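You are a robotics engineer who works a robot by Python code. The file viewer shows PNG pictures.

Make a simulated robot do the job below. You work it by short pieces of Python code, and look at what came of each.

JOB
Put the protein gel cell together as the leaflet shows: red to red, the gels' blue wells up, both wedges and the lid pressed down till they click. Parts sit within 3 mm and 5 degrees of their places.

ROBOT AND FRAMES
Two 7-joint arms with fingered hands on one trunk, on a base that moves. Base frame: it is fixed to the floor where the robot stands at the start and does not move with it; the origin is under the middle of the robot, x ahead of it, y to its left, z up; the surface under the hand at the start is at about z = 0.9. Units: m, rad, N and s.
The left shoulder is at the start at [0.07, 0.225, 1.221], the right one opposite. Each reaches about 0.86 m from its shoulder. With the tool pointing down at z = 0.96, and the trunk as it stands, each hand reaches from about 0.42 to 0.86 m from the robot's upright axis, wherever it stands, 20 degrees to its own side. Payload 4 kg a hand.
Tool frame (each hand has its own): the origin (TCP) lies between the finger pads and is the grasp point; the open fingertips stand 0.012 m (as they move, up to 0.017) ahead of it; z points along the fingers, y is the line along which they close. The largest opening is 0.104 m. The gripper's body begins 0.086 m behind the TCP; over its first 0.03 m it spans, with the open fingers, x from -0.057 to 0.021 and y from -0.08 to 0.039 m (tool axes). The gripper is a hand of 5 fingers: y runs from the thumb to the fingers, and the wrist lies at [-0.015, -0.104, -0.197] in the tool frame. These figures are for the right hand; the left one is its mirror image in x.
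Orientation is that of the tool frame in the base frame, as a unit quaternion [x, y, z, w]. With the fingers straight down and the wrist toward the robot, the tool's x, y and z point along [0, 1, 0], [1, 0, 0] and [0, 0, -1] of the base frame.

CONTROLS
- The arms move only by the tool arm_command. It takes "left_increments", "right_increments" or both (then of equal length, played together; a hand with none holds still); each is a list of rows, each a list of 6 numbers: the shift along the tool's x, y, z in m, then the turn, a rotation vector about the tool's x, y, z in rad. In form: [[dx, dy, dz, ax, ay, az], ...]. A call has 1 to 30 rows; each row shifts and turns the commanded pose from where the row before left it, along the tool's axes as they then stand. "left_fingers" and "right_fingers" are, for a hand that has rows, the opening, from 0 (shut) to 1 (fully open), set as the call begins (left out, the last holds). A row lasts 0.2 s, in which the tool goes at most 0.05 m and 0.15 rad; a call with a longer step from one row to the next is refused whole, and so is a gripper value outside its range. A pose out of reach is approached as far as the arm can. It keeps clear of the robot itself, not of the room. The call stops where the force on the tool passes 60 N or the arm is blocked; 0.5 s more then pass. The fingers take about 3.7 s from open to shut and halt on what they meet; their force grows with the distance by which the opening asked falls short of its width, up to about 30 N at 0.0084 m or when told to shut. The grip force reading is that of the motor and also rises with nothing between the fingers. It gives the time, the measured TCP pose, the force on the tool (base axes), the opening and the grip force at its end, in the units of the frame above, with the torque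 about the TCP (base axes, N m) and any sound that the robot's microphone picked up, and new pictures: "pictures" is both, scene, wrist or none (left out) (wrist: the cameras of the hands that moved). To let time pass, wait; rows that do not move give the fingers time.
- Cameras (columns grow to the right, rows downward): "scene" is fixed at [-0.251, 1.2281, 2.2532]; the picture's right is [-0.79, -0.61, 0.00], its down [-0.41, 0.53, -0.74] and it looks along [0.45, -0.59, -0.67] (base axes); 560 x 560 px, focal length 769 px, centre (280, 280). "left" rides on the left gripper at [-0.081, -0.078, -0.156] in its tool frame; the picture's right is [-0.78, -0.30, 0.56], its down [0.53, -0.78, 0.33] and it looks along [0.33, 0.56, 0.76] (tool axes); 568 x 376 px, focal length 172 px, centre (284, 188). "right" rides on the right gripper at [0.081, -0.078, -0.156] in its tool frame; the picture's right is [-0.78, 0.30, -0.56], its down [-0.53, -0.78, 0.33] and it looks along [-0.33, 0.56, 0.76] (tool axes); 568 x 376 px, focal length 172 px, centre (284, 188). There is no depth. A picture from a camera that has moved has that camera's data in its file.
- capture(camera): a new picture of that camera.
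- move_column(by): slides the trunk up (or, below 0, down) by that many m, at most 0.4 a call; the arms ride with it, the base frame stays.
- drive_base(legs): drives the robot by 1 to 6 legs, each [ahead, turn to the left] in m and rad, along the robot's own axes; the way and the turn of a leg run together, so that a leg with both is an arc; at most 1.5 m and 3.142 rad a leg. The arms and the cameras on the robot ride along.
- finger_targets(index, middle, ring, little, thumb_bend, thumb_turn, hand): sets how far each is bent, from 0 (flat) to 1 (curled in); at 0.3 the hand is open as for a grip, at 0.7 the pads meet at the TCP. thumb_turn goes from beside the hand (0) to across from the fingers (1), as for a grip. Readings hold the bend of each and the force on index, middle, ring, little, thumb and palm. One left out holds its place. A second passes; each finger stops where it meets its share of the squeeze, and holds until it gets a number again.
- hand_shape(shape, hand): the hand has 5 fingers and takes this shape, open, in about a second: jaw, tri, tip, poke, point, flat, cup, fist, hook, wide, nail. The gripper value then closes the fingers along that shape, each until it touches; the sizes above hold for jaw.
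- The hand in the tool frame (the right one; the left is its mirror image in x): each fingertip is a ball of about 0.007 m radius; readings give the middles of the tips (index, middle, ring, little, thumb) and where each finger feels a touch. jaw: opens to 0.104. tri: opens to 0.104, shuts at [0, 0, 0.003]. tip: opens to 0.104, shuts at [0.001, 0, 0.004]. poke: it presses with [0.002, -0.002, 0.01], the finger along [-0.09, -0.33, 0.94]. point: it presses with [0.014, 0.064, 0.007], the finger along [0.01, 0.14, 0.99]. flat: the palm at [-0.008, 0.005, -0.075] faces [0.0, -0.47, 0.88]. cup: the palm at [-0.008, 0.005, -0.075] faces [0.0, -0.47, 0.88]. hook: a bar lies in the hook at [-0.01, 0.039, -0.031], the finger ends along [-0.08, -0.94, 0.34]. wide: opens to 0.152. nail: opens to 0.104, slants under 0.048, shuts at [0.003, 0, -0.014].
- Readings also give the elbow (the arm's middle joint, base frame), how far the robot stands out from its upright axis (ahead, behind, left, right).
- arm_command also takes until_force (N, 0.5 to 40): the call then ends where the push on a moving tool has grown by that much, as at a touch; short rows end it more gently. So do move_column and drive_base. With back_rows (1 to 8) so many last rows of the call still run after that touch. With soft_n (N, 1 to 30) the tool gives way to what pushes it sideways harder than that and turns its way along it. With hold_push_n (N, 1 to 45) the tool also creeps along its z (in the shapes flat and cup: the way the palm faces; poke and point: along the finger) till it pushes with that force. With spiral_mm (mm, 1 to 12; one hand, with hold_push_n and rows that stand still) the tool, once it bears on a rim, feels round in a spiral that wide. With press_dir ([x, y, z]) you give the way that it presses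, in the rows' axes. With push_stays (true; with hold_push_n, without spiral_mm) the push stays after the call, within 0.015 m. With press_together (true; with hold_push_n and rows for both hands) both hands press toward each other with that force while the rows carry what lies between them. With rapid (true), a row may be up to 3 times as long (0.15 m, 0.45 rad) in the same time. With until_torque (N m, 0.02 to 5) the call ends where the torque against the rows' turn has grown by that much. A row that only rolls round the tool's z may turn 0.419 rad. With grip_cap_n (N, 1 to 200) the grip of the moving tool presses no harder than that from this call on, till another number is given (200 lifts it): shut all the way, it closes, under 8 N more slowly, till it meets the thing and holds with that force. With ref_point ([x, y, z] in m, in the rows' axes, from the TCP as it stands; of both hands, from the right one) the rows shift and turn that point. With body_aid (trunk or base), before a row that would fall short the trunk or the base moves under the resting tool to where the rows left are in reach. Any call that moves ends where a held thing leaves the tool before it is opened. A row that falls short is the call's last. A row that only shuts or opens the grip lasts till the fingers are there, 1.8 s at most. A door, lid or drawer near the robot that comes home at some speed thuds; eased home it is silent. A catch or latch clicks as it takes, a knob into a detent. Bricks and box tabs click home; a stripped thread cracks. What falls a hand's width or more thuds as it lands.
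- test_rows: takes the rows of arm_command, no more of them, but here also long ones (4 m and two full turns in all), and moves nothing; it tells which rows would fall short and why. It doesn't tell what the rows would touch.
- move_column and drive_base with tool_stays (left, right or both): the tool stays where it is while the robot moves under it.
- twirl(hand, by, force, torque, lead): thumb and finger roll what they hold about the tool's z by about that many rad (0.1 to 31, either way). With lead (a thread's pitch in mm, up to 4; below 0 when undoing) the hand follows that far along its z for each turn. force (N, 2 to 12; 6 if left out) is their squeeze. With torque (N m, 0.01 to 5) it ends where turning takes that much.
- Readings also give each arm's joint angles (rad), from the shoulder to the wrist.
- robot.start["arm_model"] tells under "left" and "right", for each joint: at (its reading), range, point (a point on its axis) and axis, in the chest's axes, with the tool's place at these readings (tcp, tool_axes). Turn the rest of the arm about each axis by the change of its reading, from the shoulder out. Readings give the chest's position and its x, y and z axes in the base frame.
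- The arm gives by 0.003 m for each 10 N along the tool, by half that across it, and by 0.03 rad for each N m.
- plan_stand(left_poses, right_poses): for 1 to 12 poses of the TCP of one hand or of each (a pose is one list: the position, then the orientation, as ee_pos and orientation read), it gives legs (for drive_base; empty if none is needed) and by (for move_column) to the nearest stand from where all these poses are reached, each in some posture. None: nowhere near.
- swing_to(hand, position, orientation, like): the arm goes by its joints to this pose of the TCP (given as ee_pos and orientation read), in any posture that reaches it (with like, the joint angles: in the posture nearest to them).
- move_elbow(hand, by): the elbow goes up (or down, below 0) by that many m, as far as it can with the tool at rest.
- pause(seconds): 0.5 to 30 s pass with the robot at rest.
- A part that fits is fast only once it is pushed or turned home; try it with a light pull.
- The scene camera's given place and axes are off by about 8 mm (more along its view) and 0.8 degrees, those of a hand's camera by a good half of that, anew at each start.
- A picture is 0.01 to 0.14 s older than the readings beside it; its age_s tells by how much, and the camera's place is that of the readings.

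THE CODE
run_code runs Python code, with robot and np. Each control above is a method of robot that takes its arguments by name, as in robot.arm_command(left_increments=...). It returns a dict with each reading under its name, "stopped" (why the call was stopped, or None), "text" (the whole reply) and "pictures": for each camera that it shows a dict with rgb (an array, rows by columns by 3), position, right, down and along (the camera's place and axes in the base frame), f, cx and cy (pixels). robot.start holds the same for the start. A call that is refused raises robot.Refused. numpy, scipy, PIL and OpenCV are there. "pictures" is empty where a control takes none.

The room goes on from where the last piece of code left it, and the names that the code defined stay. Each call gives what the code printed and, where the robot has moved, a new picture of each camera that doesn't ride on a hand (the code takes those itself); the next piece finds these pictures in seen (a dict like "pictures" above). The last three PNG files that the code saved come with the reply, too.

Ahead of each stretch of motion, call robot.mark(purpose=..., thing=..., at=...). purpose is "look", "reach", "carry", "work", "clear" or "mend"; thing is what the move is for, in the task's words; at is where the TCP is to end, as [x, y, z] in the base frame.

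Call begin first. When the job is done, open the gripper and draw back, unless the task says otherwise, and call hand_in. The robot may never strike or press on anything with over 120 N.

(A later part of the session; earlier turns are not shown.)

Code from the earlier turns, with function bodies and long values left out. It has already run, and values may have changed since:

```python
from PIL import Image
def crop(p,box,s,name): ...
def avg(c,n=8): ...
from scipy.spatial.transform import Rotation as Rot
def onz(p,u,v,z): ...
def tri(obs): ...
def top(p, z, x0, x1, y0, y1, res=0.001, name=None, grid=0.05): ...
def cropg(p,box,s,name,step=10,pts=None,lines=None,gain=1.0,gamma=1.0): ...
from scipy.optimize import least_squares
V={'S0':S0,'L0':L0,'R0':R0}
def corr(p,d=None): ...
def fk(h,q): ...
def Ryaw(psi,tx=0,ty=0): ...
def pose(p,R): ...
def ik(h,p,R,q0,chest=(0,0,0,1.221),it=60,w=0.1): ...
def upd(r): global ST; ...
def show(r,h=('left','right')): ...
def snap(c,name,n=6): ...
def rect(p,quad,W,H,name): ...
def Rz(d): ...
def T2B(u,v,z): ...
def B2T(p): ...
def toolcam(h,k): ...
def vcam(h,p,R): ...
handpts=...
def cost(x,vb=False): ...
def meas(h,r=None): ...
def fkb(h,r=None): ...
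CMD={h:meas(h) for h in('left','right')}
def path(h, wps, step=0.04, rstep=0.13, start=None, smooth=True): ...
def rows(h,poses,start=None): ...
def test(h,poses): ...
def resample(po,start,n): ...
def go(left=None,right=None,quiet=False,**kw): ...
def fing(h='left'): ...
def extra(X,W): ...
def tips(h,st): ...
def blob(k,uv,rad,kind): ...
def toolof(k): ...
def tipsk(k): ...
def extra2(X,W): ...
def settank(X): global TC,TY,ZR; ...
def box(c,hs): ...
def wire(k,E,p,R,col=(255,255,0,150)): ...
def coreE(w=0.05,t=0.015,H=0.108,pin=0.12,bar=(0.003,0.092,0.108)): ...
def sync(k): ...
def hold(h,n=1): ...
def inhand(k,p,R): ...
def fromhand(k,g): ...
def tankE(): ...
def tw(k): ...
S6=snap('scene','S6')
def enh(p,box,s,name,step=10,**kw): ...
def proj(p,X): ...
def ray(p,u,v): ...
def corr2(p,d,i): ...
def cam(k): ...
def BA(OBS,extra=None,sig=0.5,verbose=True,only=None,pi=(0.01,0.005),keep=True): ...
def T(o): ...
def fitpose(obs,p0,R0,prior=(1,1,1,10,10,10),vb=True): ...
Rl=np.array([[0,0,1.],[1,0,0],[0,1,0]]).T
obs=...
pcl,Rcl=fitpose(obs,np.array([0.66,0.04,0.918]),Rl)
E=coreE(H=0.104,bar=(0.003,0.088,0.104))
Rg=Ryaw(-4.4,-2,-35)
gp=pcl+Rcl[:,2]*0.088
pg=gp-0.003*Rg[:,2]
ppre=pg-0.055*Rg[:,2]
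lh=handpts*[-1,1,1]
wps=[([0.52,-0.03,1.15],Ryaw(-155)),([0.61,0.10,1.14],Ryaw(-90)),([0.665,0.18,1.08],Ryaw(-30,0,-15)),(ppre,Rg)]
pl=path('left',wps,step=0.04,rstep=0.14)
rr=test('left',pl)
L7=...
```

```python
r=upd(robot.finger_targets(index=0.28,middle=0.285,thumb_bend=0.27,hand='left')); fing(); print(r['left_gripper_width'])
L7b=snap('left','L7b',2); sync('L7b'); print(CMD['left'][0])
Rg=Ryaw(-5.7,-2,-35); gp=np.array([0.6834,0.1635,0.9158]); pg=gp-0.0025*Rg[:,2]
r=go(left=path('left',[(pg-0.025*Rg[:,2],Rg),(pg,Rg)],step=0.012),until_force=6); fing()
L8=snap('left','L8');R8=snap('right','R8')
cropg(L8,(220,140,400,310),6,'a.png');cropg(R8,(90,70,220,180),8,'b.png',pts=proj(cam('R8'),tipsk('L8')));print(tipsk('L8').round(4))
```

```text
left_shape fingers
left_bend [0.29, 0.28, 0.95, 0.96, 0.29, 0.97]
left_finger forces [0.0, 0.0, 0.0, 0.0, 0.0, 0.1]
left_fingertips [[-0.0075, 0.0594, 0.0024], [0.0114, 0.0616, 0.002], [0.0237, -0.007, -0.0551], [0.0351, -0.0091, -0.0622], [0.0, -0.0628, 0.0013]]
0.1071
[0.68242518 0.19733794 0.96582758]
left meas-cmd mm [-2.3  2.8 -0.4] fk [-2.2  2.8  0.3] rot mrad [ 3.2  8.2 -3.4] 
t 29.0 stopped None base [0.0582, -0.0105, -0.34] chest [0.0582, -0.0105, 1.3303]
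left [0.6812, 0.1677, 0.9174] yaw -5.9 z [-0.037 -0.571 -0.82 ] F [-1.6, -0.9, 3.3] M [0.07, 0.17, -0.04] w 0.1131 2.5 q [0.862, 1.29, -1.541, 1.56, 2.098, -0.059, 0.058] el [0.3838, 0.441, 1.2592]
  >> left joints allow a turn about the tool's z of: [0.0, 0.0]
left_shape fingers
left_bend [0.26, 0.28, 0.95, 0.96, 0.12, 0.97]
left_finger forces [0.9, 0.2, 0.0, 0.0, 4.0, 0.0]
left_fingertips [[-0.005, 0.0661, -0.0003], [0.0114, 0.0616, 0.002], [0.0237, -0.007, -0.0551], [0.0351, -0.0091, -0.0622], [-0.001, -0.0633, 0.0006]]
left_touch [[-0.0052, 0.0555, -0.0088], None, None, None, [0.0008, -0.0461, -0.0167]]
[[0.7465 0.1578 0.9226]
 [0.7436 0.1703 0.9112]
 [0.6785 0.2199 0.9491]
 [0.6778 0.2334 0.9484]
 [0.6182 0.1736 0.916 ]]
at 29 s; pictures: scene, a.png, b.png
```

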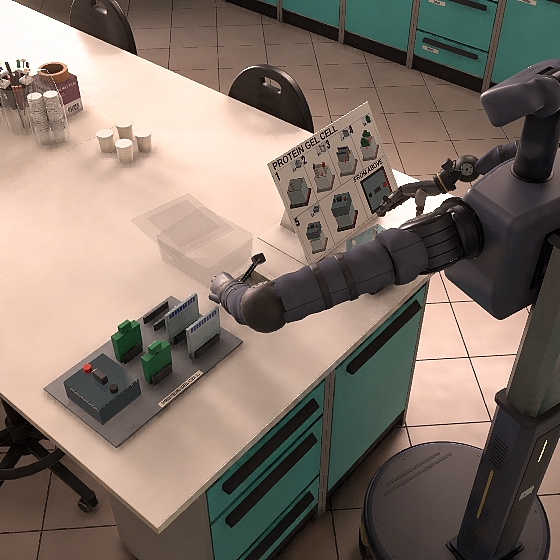

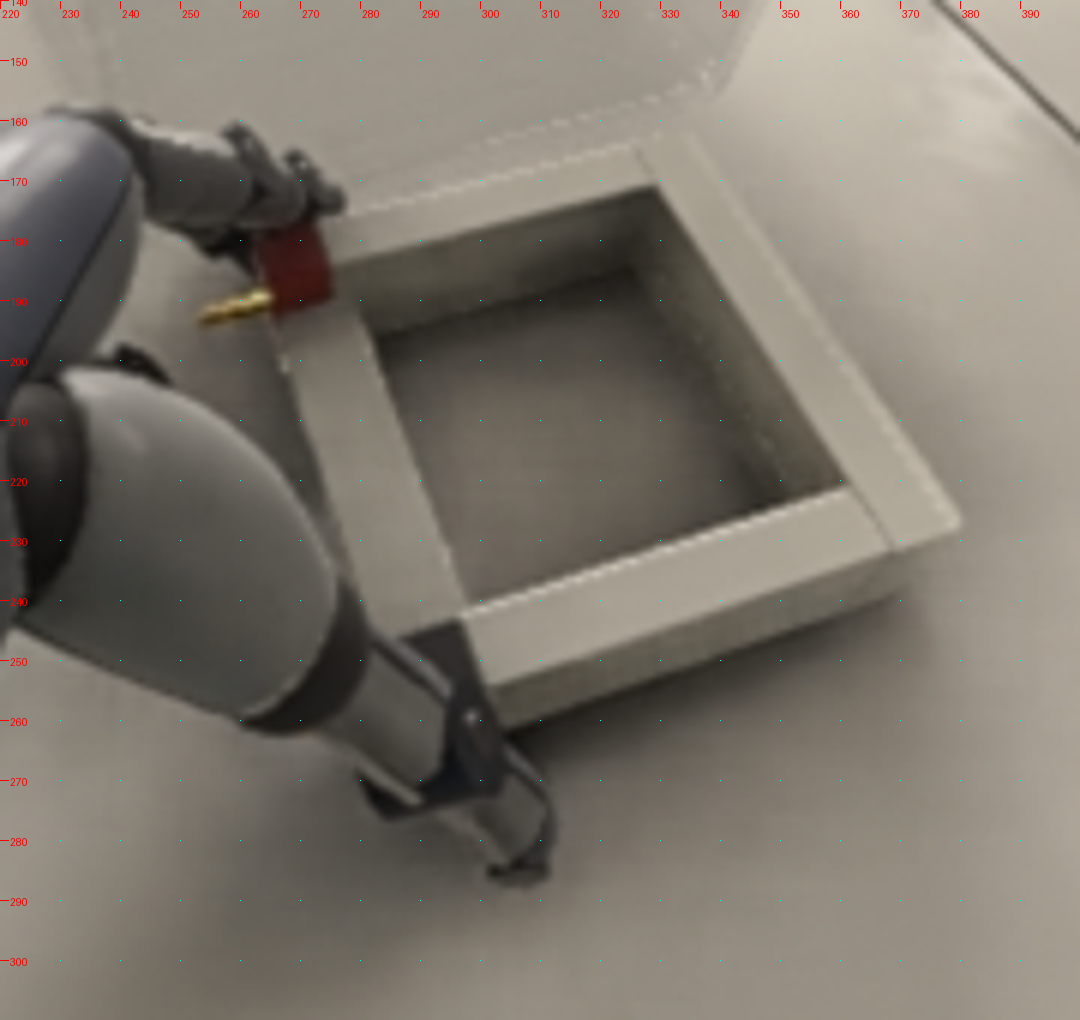

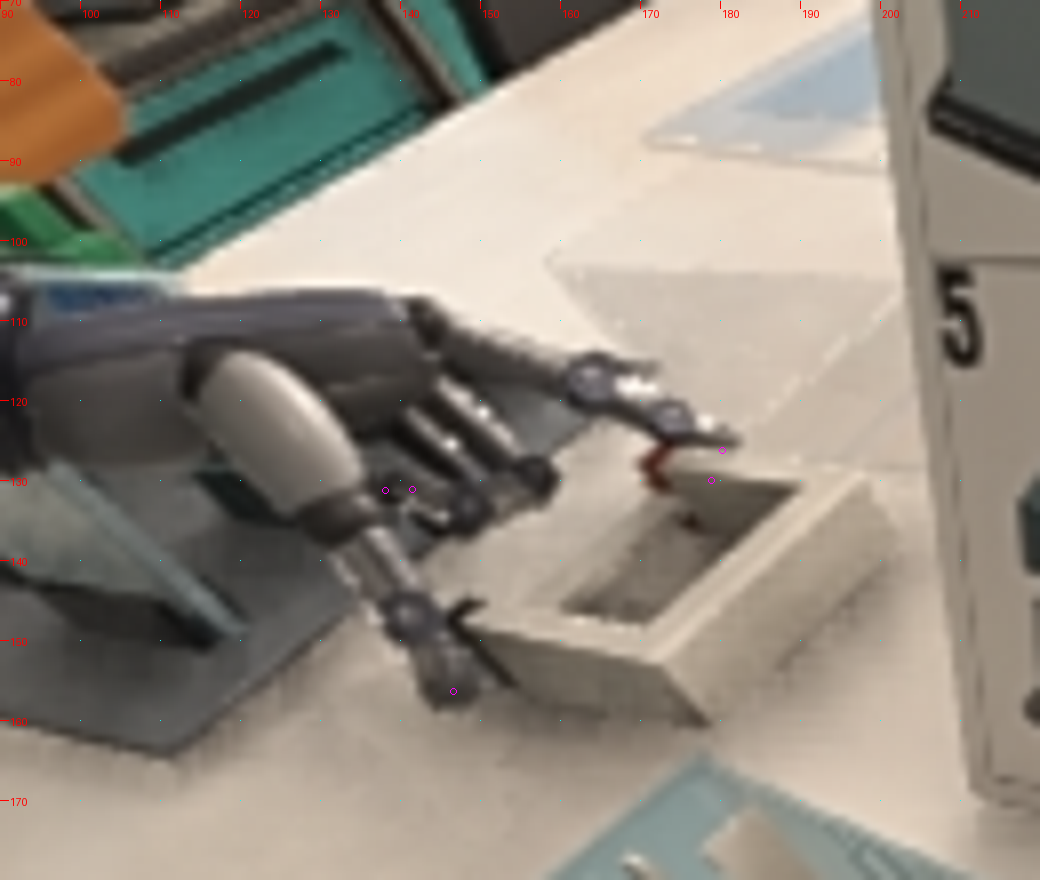

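```python
c8=cam('L8'); pts8={nm:onz(c8,*uv,0.930) for nm,uv in [('inRB',(329.3,170.5)),('inBB',(361.3,220.8)),('capIn',(296.5,242.5)),('capOut',(301,255)),('outBB',(380.5,227.3))]}
for k,v in pts8.items(): print(k,v.round(4))
p8,R8m=toolof('L8')
for uv,xx in [((156,130),0.027),((148,133),0.025),((148,133),0.037)]:
    o,d=ray(cam('R8'),*uv); t=(xx-(o-p8)@R8m[:,0])/(d@R8m[:,0]); print((R8m.T@(o+t*d-p8)).round(3),(o+t*d).round(3))
av=pts8['capIn']-pts8['inBB']; av/=np.linalg.norm(av); ycl=np.degrees(np.arctan2(-av[0],av[1])); rv=np.array([av[1],-av[0],0]); print(ycl)
post0=pts8['inBB']-0.012*av-0.006*rv   # bottom end of the black post
Rg=Ryaw(ycl,0,-40); gp=post0+0.064*av; gp[2]=0.9175; pg=gp-0.0035*Rg[:,2]; print(gp,pg)
robot.mark(purpose='mend',thing='electrode core',at=list(pg))
p_,R_=CMD['left']
pl=path('left',[(p_-0.03*R_[:,2]+[0,0,0.005],R_),((p_+pg)/2-0.04*R_[:,2]+[0,0,0.005],R_),(pg+[0,0.012,0.033],Rg)],step=0.008); print(len(pl))
r=go(left=pl[:4]); r=go(left=pl[4:],left_fingers=0.32); fing()
L9=snap('left','L9');R9=snap('right','R9')
cropg(L9,(220,140,400,310),6,'a.png');cropg(R9,(70,70,220,180),8,'b.png',pts=proj(cam('R9'),tipsk('L9')));print(tipsk('L9').round(4))
```

```text
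inRB [0.7155 0.0901 0.93  ]
inBB [0.6412 0.0976 0.93  ]
capIn [0.6472 0.1693 0.93  ]
capOut [0.635  0.1705 0.93  ]
outBB [0.6277 0.0845 0.93  ]
[ 0.027  0.023 -0.037] [0.708 0.209 0.934]
[ 0.025  0.    -0.043] [0.685 0.213 0.939]
[ 0.037  0.005 -0.046] [0.691 0.224 0.934]
-4.778397031175799
[0.63955127 0.14995495 0.9175    ] [0.63973868 0.15219689 0.92018116]
12
left meas-cmd mm [-0.6  2.4  0. ] fk [-1.9  2.4 -1.8] rot mrad [-0.3  3.4 -0.4] RESET
t 30.2 stopped stopped in row 4 (left hand): the held thing left the tool; the commanded pose is now the measured one base [0.0583, -0.0105, -0.34] chest [0.058, -0.0103, 1.3302]
left [0.6837, 0.1834, 0.9427] yaw -5.72 z [-0.032 -0.574 -0.818] F [0.3, 0.0, 0.3] M [-0.01, -0.03, 0.03] w 0.1016 0.1 q [0.862, 1.351, -1.496, 1.593, 2.103, -0.11, 0.054] el [0.3737, 0.4565, 1.2701]
  >> left joints allow a turn about the tool's z of: [0.0, 0.0]
  >> stopped in row 4 (left hand): the held thing left the tool; the commanded pose is now the measured one
left meas-cmd mm [-1.2 -0.8 -1. ] fk [-1.8 -1.2 -1.9] rot mrad [ 6.7 -2.1 -0.2] 
t 32.2 stopped None base [0.0583, -0.0105, -0.34] chest [0.0581, -0.0104, 1.3302]
left [0.6385, 0.1634, 0.9522] yaw -4.79 z [-0.052 -0.635 -0.77 ] F [-0.5, 0.4, -0.1] M [0.0, 0.01, 0.01] w 0.0308 0.1 q [0.833, 1.422, -1.527, 1.759, 1.981, -0.021, 0.246] el [0.3538, 0.4661, 1.2833]
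  >> left joints allow a turn about the tool's z of: [0.0, 0.0]
left_shape tri
left_bend [0.57, 0.57, 0.95, 0.96, 0.58, 1.0]
left_finger forces [0.1, 0.0, 0.0, 0.0, 0.1, 0.1]
left_fingertips [[-0.0081, 0.0238, 0.0042], [0.0089, 0.0237, 0.0042], [0.025, -0.007, -0.0547], [0.0367, -0.0085, -0.062], [-0.0005, -0.0248, 0.0034]]
[[0.662  0.1529 0.9528]
 [0.6629 0.166  0.9419]
 [0.6366 0.2183 0.9772]
 [0.6363 0.2321 0.9754]
 [0.6141 0.1634 0.9486]]
at 32 s; pictures: scene, a.png, b.png
```

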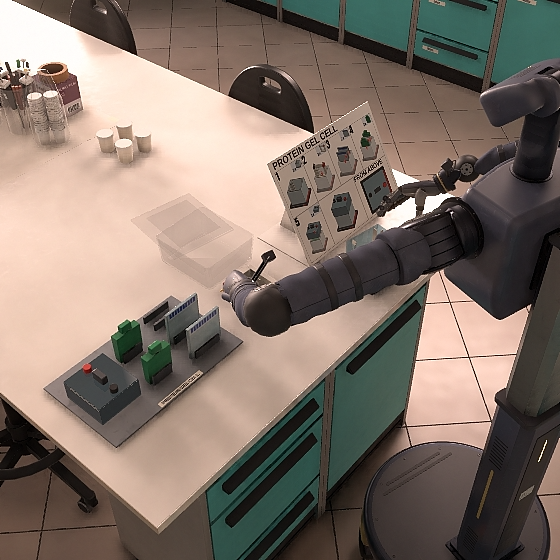

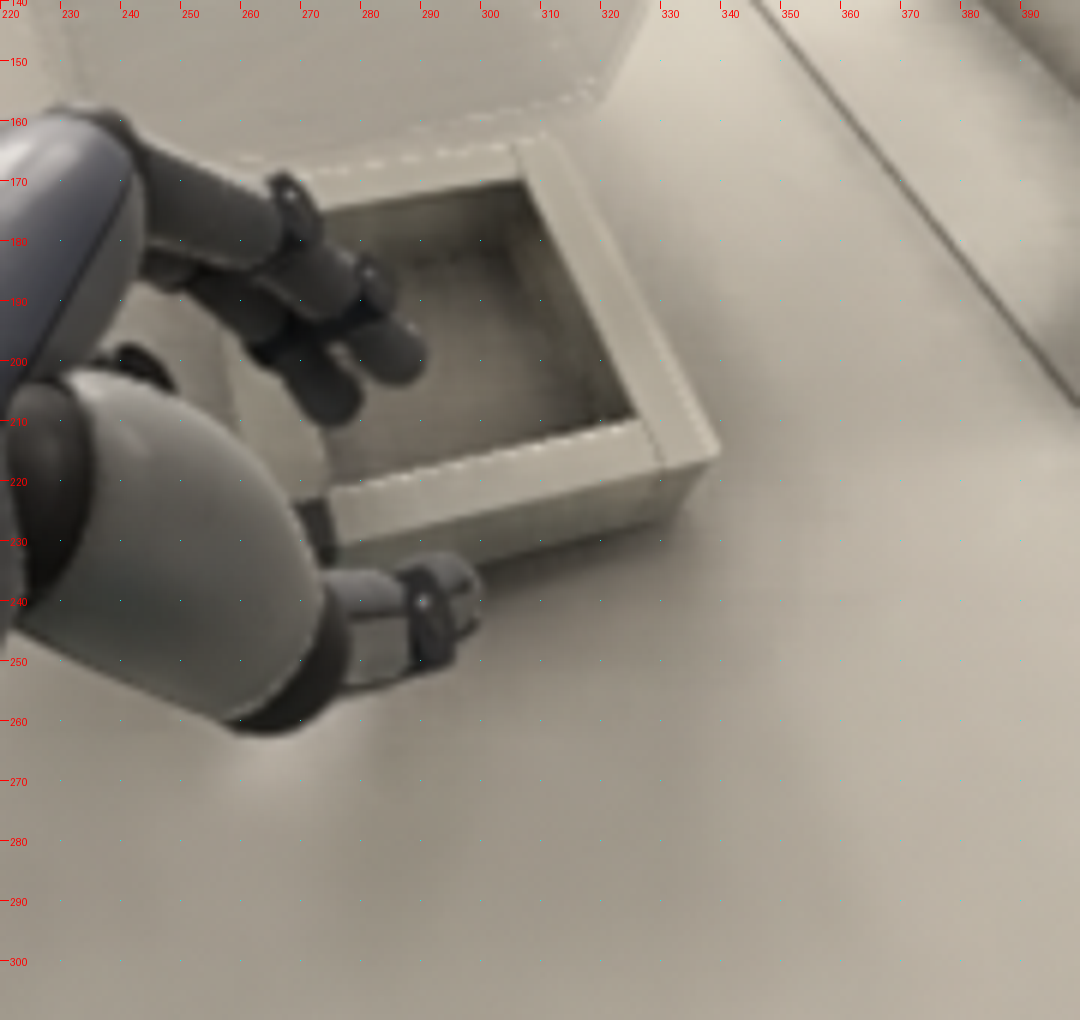

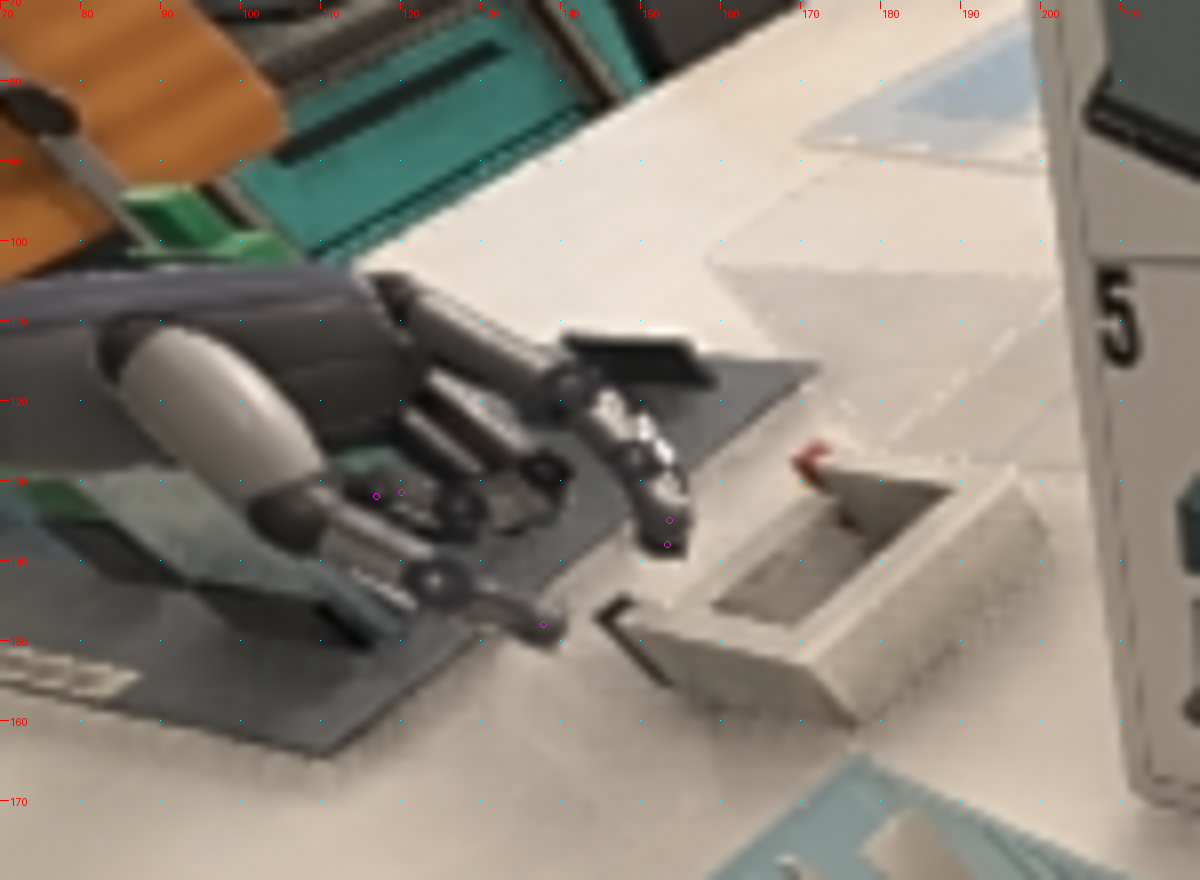

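```python
c9=cam('L9'); pts9={nm:onz(c9,*uv,0.930) for nm,uv in [('inRB',(307,169.5)),('inBB',(326.3,209.5)),('capIn',(274.2,222.3))]}
for k,v in pts9.items(): print(k,v.round(4))
sync('L9')
Rg=Ryaw(-5.2,0,-35); gp=post0+0.059*av; gp[2]=0.9165; pg=gp-0.0035*Rg[:,2]
r=go(left=path('left',[(pg+[0,0.003,0.018],Rg),(pg,Rg)],step=0.012),until_force=6); fing()
if r['stopped'] is None and max(r['left_finger forces'])<1:
    r=go(left=hold('left',1),left_fingers=0.0,grip_cap_n=20); fing()
L10=snap('left','L10');R10=snap('right','R10')
cropg(L10,(220,140,400,310),6,'a.png');cropg(R10,(70,70,220,180),8,'b.png',pts=proj(cam('R10'),tipsk('L10')));print(tipsk('L10').round(4))
```

```text
inRB [0.7153 0.0919 0.93  ]
inBB [0.6412 0.0999 0.93  ]
capIn [0.6477 0.172  0.93  ]
left meas-cmd mm [0.6 0.2 0.9] fk [0.1 0.8 1.8] rot mrad [-7.8 -5.3 -2.4] 
t 35.2 stopped None base [0.0583, -0.0105, -0.34] chest [0.0582, -0.0104, 1.3298]
left [0.6399, 0.1472, 0.9203] yaw -5.34 z [-0.049 -0.577 -0.815] F [0.2, 0.8, 1.0] M [0.02, -0.01, 0.01] w 0.0307 0.1 q [0.26, 1.285, -0.859, 1.737, 1.023, -0.204, 1.009] el [0.3442, 0.4573, 1.2293]
  >> left joints allow a turn about the tool's z of: [0.0, -2.793]
left_shape tri
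left_bend [0.56, 0.57, 0.95, 0.96, 0.58, 1.0]
left_finger forces [0.0, 0.0, 1.2, 0.0, 0.1, 0.0]
left_fingertips [[-0.0081, 0.0238, 0.0042], [0.0089, 0.0237, 0.0042], [0.025, -0.007, -0.0547], [0.0367, -0.0085, -0.062], [-0.0005, -0.0248, 0.0034]]
left_touch [None, None, [0.0274, 0.0063, -0.0295], None, None]
[[0.6634 0.1358 0.9223]
 [0.6647 0.1496 0.9125]
 [0.6383 0.1994 0.9511]
 [0.638  0.2133 0.9503]
 [0.6157 0.1469 0.9184]]
at 35 s; pictures: scene, a.png, b.png
```

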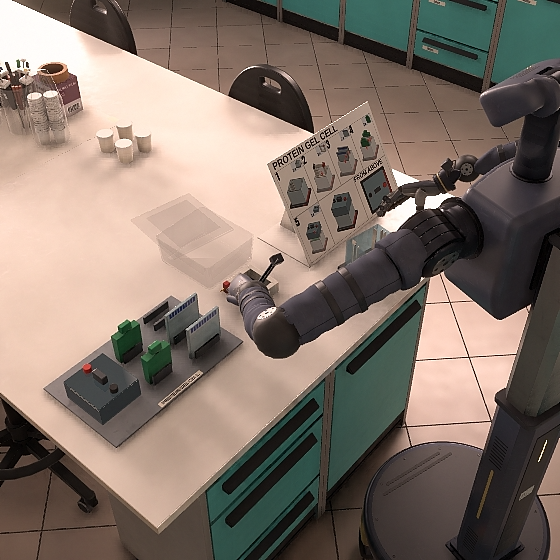

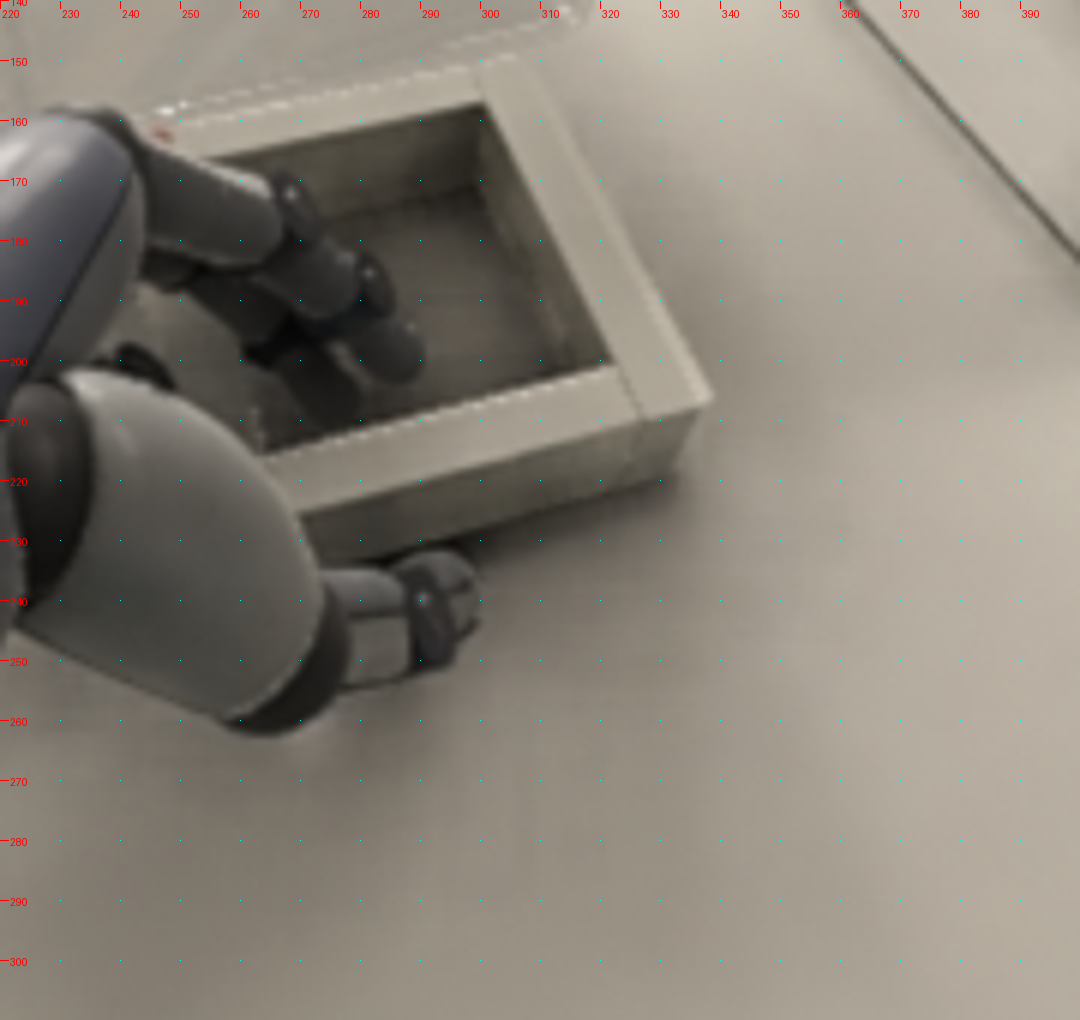

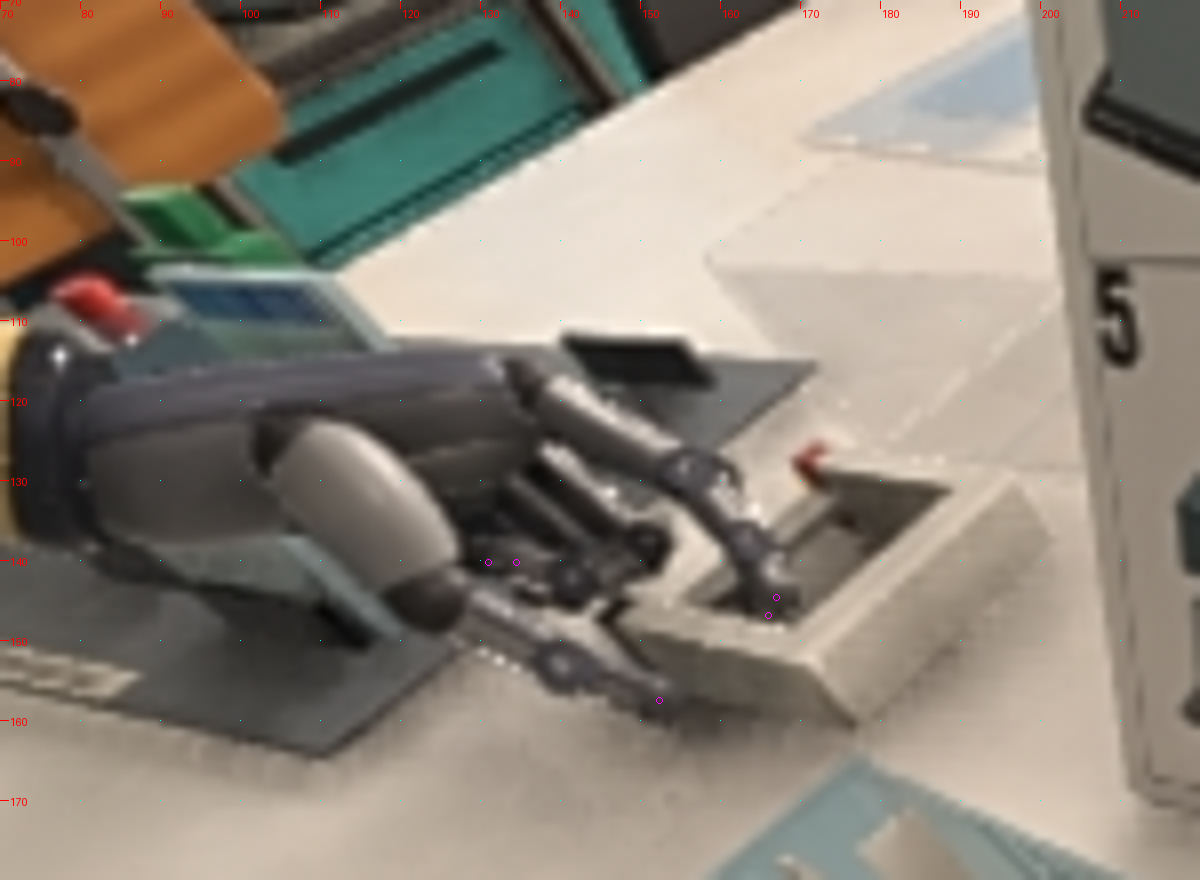

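```python
r=go(left=hold('left',1),left_fingers=0.0,grip_cap_n=18); fing()
L11=snap('left','L11');R11=snap('right','R11')
cropg(L11,(220,140,400,310),6,'a.png');cropg(R11,(100,100,210,175),10,'b.png',pts=proj(cam('R11'),tipsk('L11')));print(tipsk('L11').round(4))
p1,R1m=CMD['left']; g1=p1+0.0035*R1m[:,2]; ag=0.059; ng=g1[2]-0.900
def tip(th,lift=0.0):
    Rr=Rot.from_rotvec(rv*np.radians(th)).as_matrix(); R=Rr@R1m; t=np.radians(th)
    g=g1+av*0.04*(th/90)**1.5-rv*0.012*(th/90); g[2]=0.900+ng*np.cos(t)+ag*np.sin(t)+lift
    return g-0.0035*R[:,2],R
pl=[tip(th,0.001) for th in np.linspace(0,90,19)[1:]]; test('left',pl); print(pl[-1])
```

```text
left meas-cmd mm [-0.  -0.1  1.6] fk [-0.3  0.7  1.4] rot mrad [-7.8 -5.3 -2.4] 
t 36.9 stopped None base [0.0583, -0.0105, -0.34] chest [0.0582, -0.0103, 1.3298]
left [0.6393, 0.1469, 0.921] yaw -5.34 z [-0.049 -0.577 -0.815] F [-0.6, 0.0, -0.1] M [-0.01, 0.02, 0.02] w 0.0065 18.0 q [0.255, 1.283, -0.853, 1.738, 1.016, -0.208, 1.016] el [0.3431, 0.4579, 1.228]
  >> left joints allow a turn about the tool's z of: [0.0, -2.793]
left_shape tri
left_bend [0.67, 0.68, 0.98, 0.99, 0.67, 1.0]
left_finger forces [9.5, 7.8, 0.0, 0.0, 17.4, 0.0]
left_fingertips [[-0.0082, 0.0103, 0.0038], [0.0083, 0.0096, 0.0032], [0.0248, -0.0072, -0.06], [0.0364, -0.007, -0.0659], [-0.0002, -0.0119, 0.0032]]
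left_touch [[-0.0094, 0.0045, 0.004], [0.009, 0.0062, 0.0029], None, None, [-0.0004, -0.0086, 0.0029]]
[[0.6488 0.1368 0.9215]
 [0.6494 0.1506 0.9124]
 [0.6371 0.2019 0.9544]
 [0.6385 0.2147 0.9525]
 [0.6274 0.1457 0.9173]]
every row is in reach
left fingertips at the last pose, as now bent (base frame): [[0.64, 0.181, 0.953], [0.641, 0.19, 0.968], [0.621, 0.149, 1.018], [0.621, 0.151, 1.03], [0.619, 0.187, 0.961]]
(array([0.63028444, 0.18297463, 0.96200746]), array([[ 0.05378674,  0.99649736,  0.06403122],
       [ 0.57108077, -0.08329986,  0.81665653],
       [ 0.81912987, -0.00735829, -0.57356091]]))
at 37 s; pictures: scene, a.png, b.png
```

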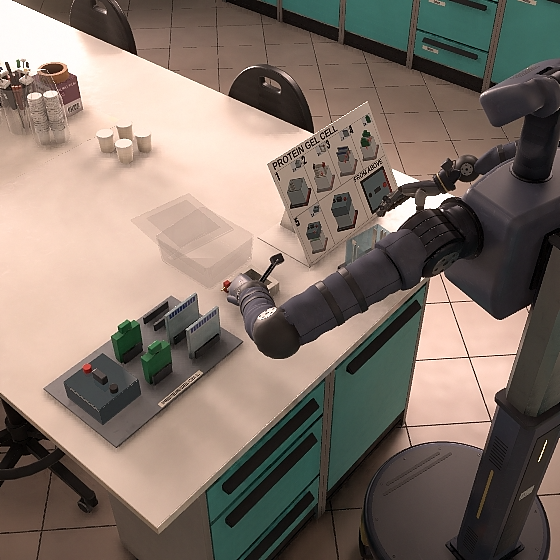

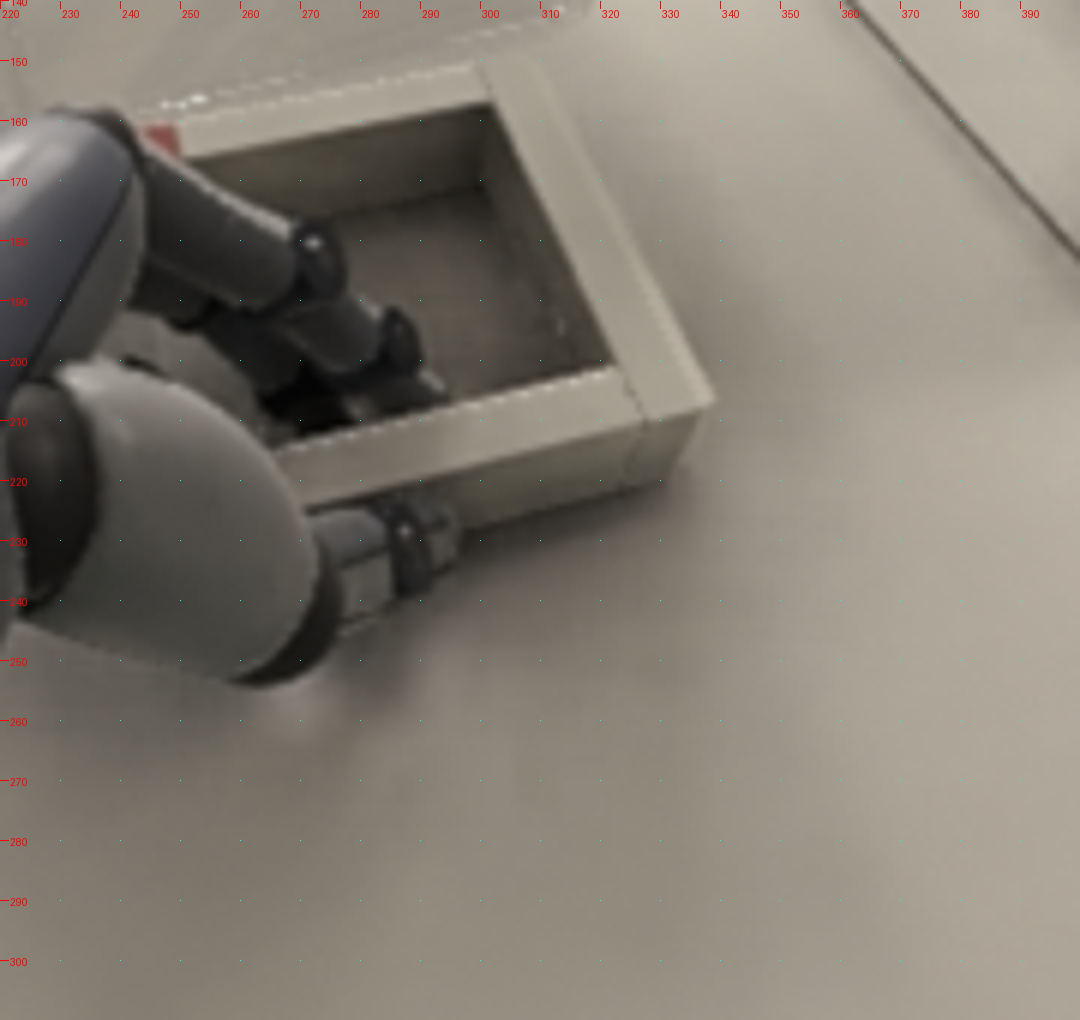

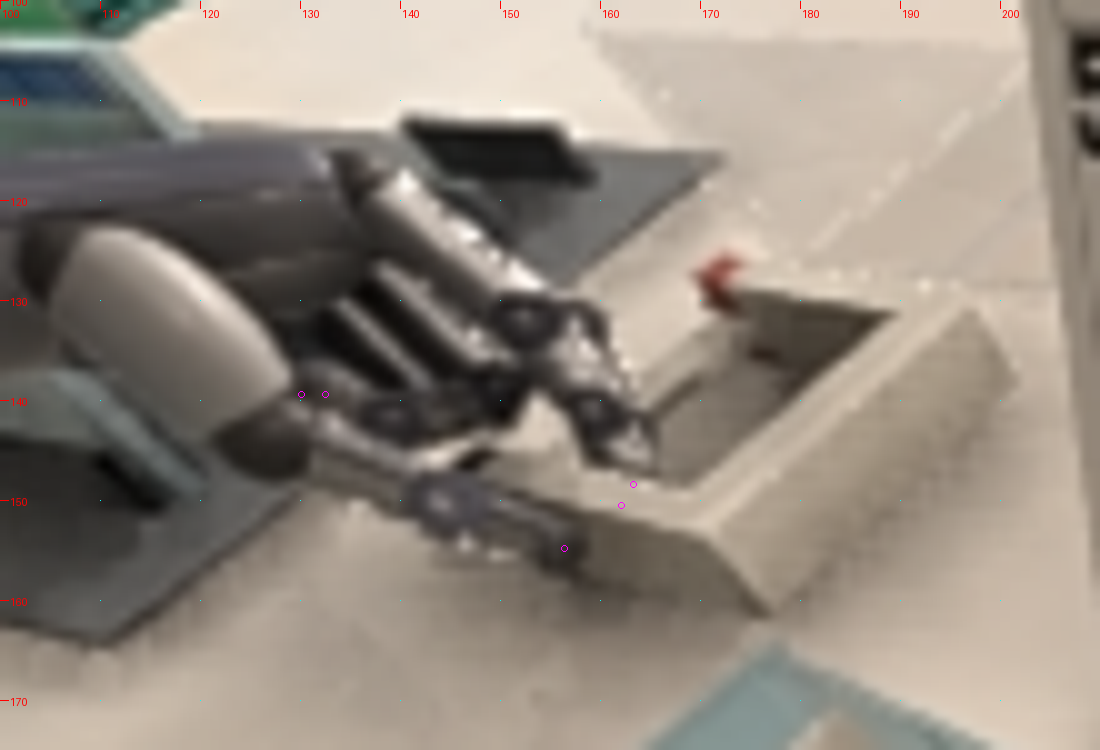

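```python
robot.mark(purpose='mend',thing='electrode core',at=list(pl[-1][0]))
r=go(left=pl[:11]); fing()
L12=snap('left','L12');R12=snap('right','R12')
def side(ks,box,s,name,**kw):
    ims=[cropg(V[k],box,s,None,**kw) for k in ks]; W=sum(i.width for i in ims); o=Image.new('RGB',(W,ims[0].height)); x=0
    for i in ims: o.paste(i,(x,0)); x+=i.width
    o.save(name)
side(['L11','L12'],(235,140,350,250),6,'a.png');cropg(R12,(70,50,240,180),7,'b.png');
```

```text
left meas-cmd mm [-0.  -0.   1.1] fk [-1.2 -0.8  1.1] rot mrad [-5.1 -1.7 -0.7] 
t 39.6 stopped None base [0.0583, -0.0105, -0.34] chest [0.0581, -0.0106, 1.3298]
left [0.6333, 0.1634, 0.9632] yaw -5.06 z [ 0.026  0.336 -0.941] F [-0.4, 0.1, -0.5] M [-0.03, -0.07, -0.01] w 0.0061 18.3 q [0.511, 1.011, -0.873, 2.025, 0.298, -1.511, 1.0] el [0.3904, 0.3963, 1.1729]
  >> left joints allow a turn about the tool's z of: [4.014, -0.698]
left_shape tri
left_bend [0.68, 0.68, 1.0, 1.0, 0.67, 1.0]
left_finger forces [10.0, 7.9, 0.0, 0.0, 17.9, 0.0]
left_fingertips [[-0.0083, 0.009, 0.0038], [0.0086, 0.0105, 0.0031], [0.0257, -0.004, -0.0663], [0.037, -0.0053, -0.0698], [0.0002, -0.0129, 0.0027]]
left_touch [[-0.008, 0.0052, 0.0041], [0.0079, 0.0064, 0.0033], None, None, [0.0007, -0.008, 0.0037]]
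at 40 s; pictures: scene, a.png, b.png
```

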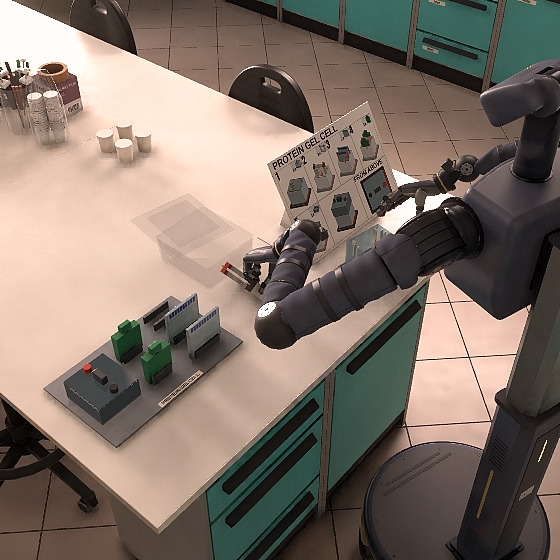

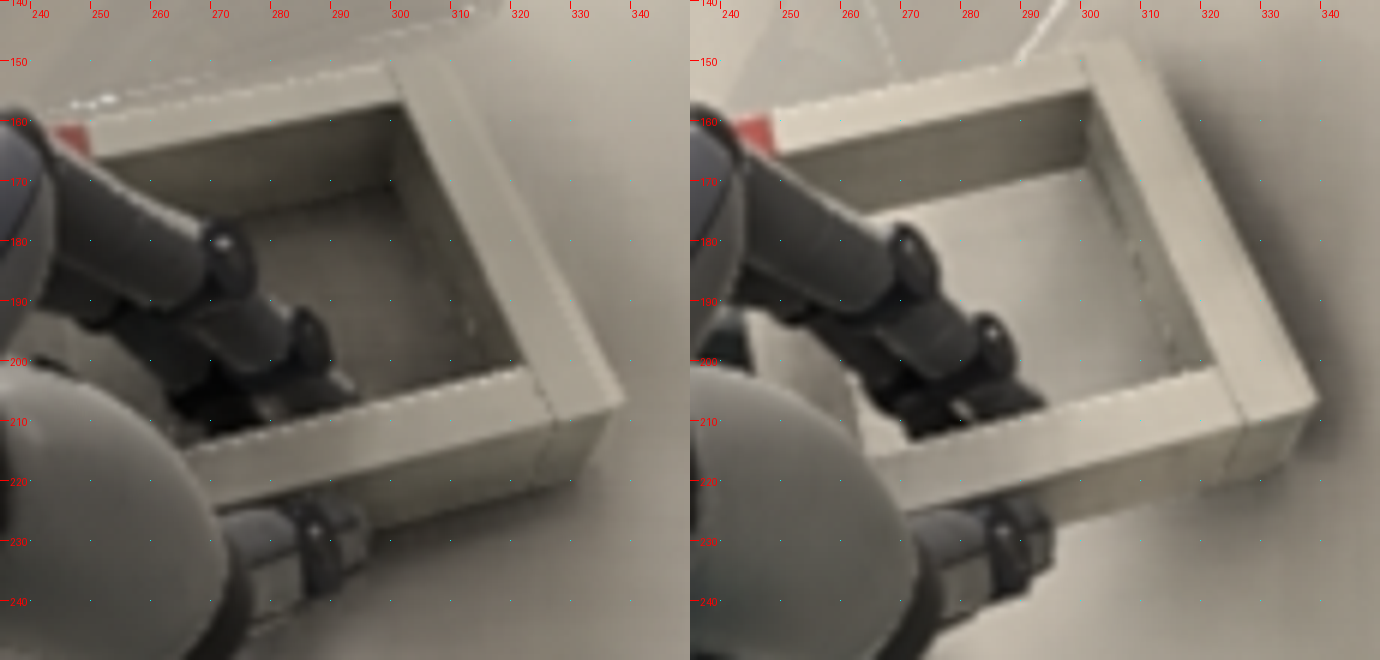

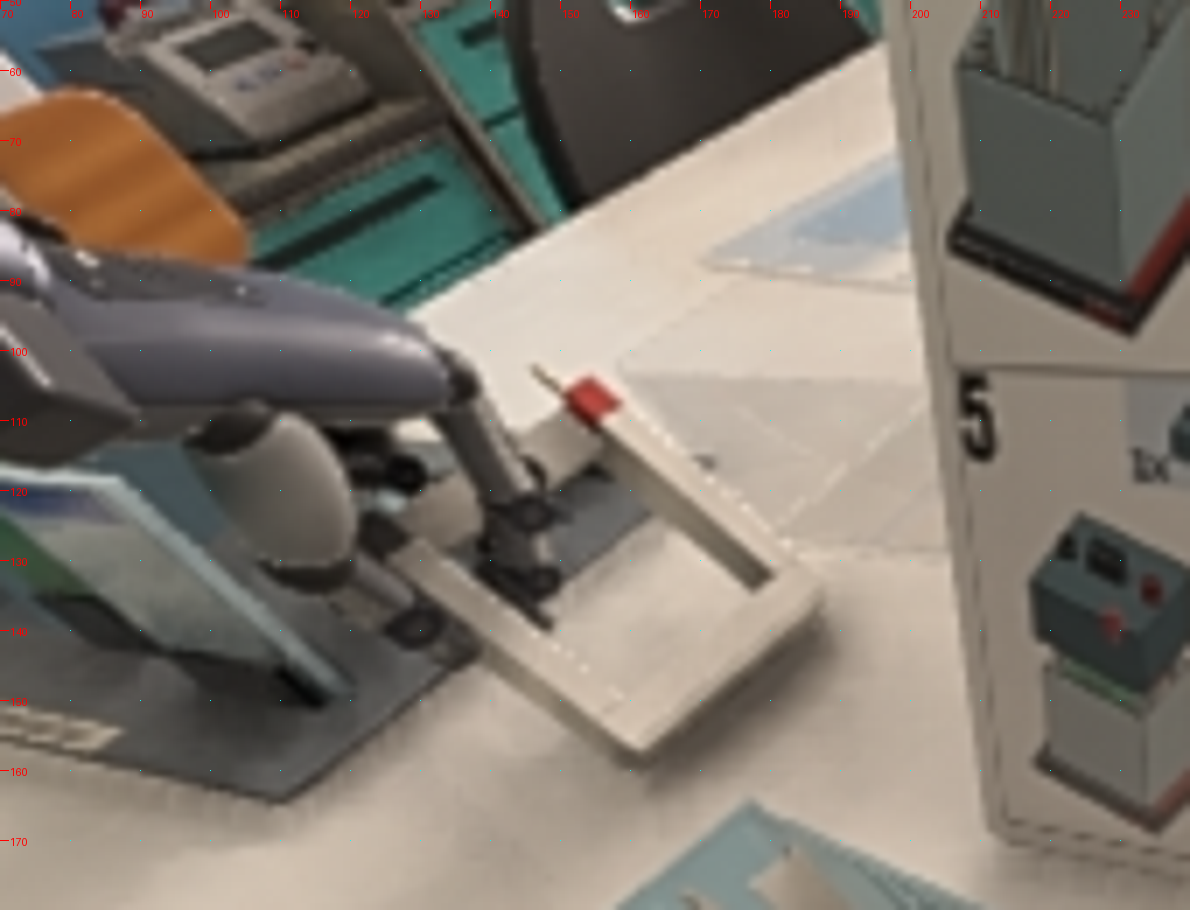

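```python
r=go(left=pl[11:]); fing()
L13=snap('left','L13');R13=snap('right','R13');S13=snap('scene','S13')
side(['L12','L13'],(235,130,350,250),6,'a.png');cropg(R13,(20,30,260,250),5,'b.png');cropg(S13,(190,220,330,330),8,'c.png');
```

```text
left meas-cmd mm [ 0.7 -0.2  2.3] fk [ 0.4 -1.5  3.1] rot mrad [-2.7 -2.  -3.2] 
t 41.4 stopped None base [0.0583, -0.0105, -0.34] chest [0.0587, -0.011, 1.3303]
left [0.631, 0.1828, 0.9643] yaw -4.96 z [ 0.068  0.815 -0.576] F [-0.1, -0.9, 2.3] M [-0.02, -0.05, -0.04] w 0.0058 17.9 q [0.665, 0.785, -1.185, 1.847, -0.087, -1.939, 0.752] el [0.4215, 0.3336, 1.1421]
  >> left joints allow a turn about the tool's z of: [3.316, -0.175]
left_shape tri
left_bend [0.68, 0.68, 1.0, 1.0, 0.67, 1.0]
left_finger forces [10.9, 7.7, 0.1, 0.0, 19.0, 0.0]
left_fingertips [[-0.0088, 0.0092, 0.0042], [0.0086, 0.0105, 0.0031], [0.0257, -0.004, -0.0663], [0.037, -0.0053, -0.0698], [-0.0009, -0.0124, 0.0029]]
left_touch [[-0.009, 0.005, 0.0036], [0.0085, 0.0051, 0.0033], None, None, [-0.0011, -0.0082, 0.0023]]
at 41 s; pictures: scene, a.png, b.png, c.png
```

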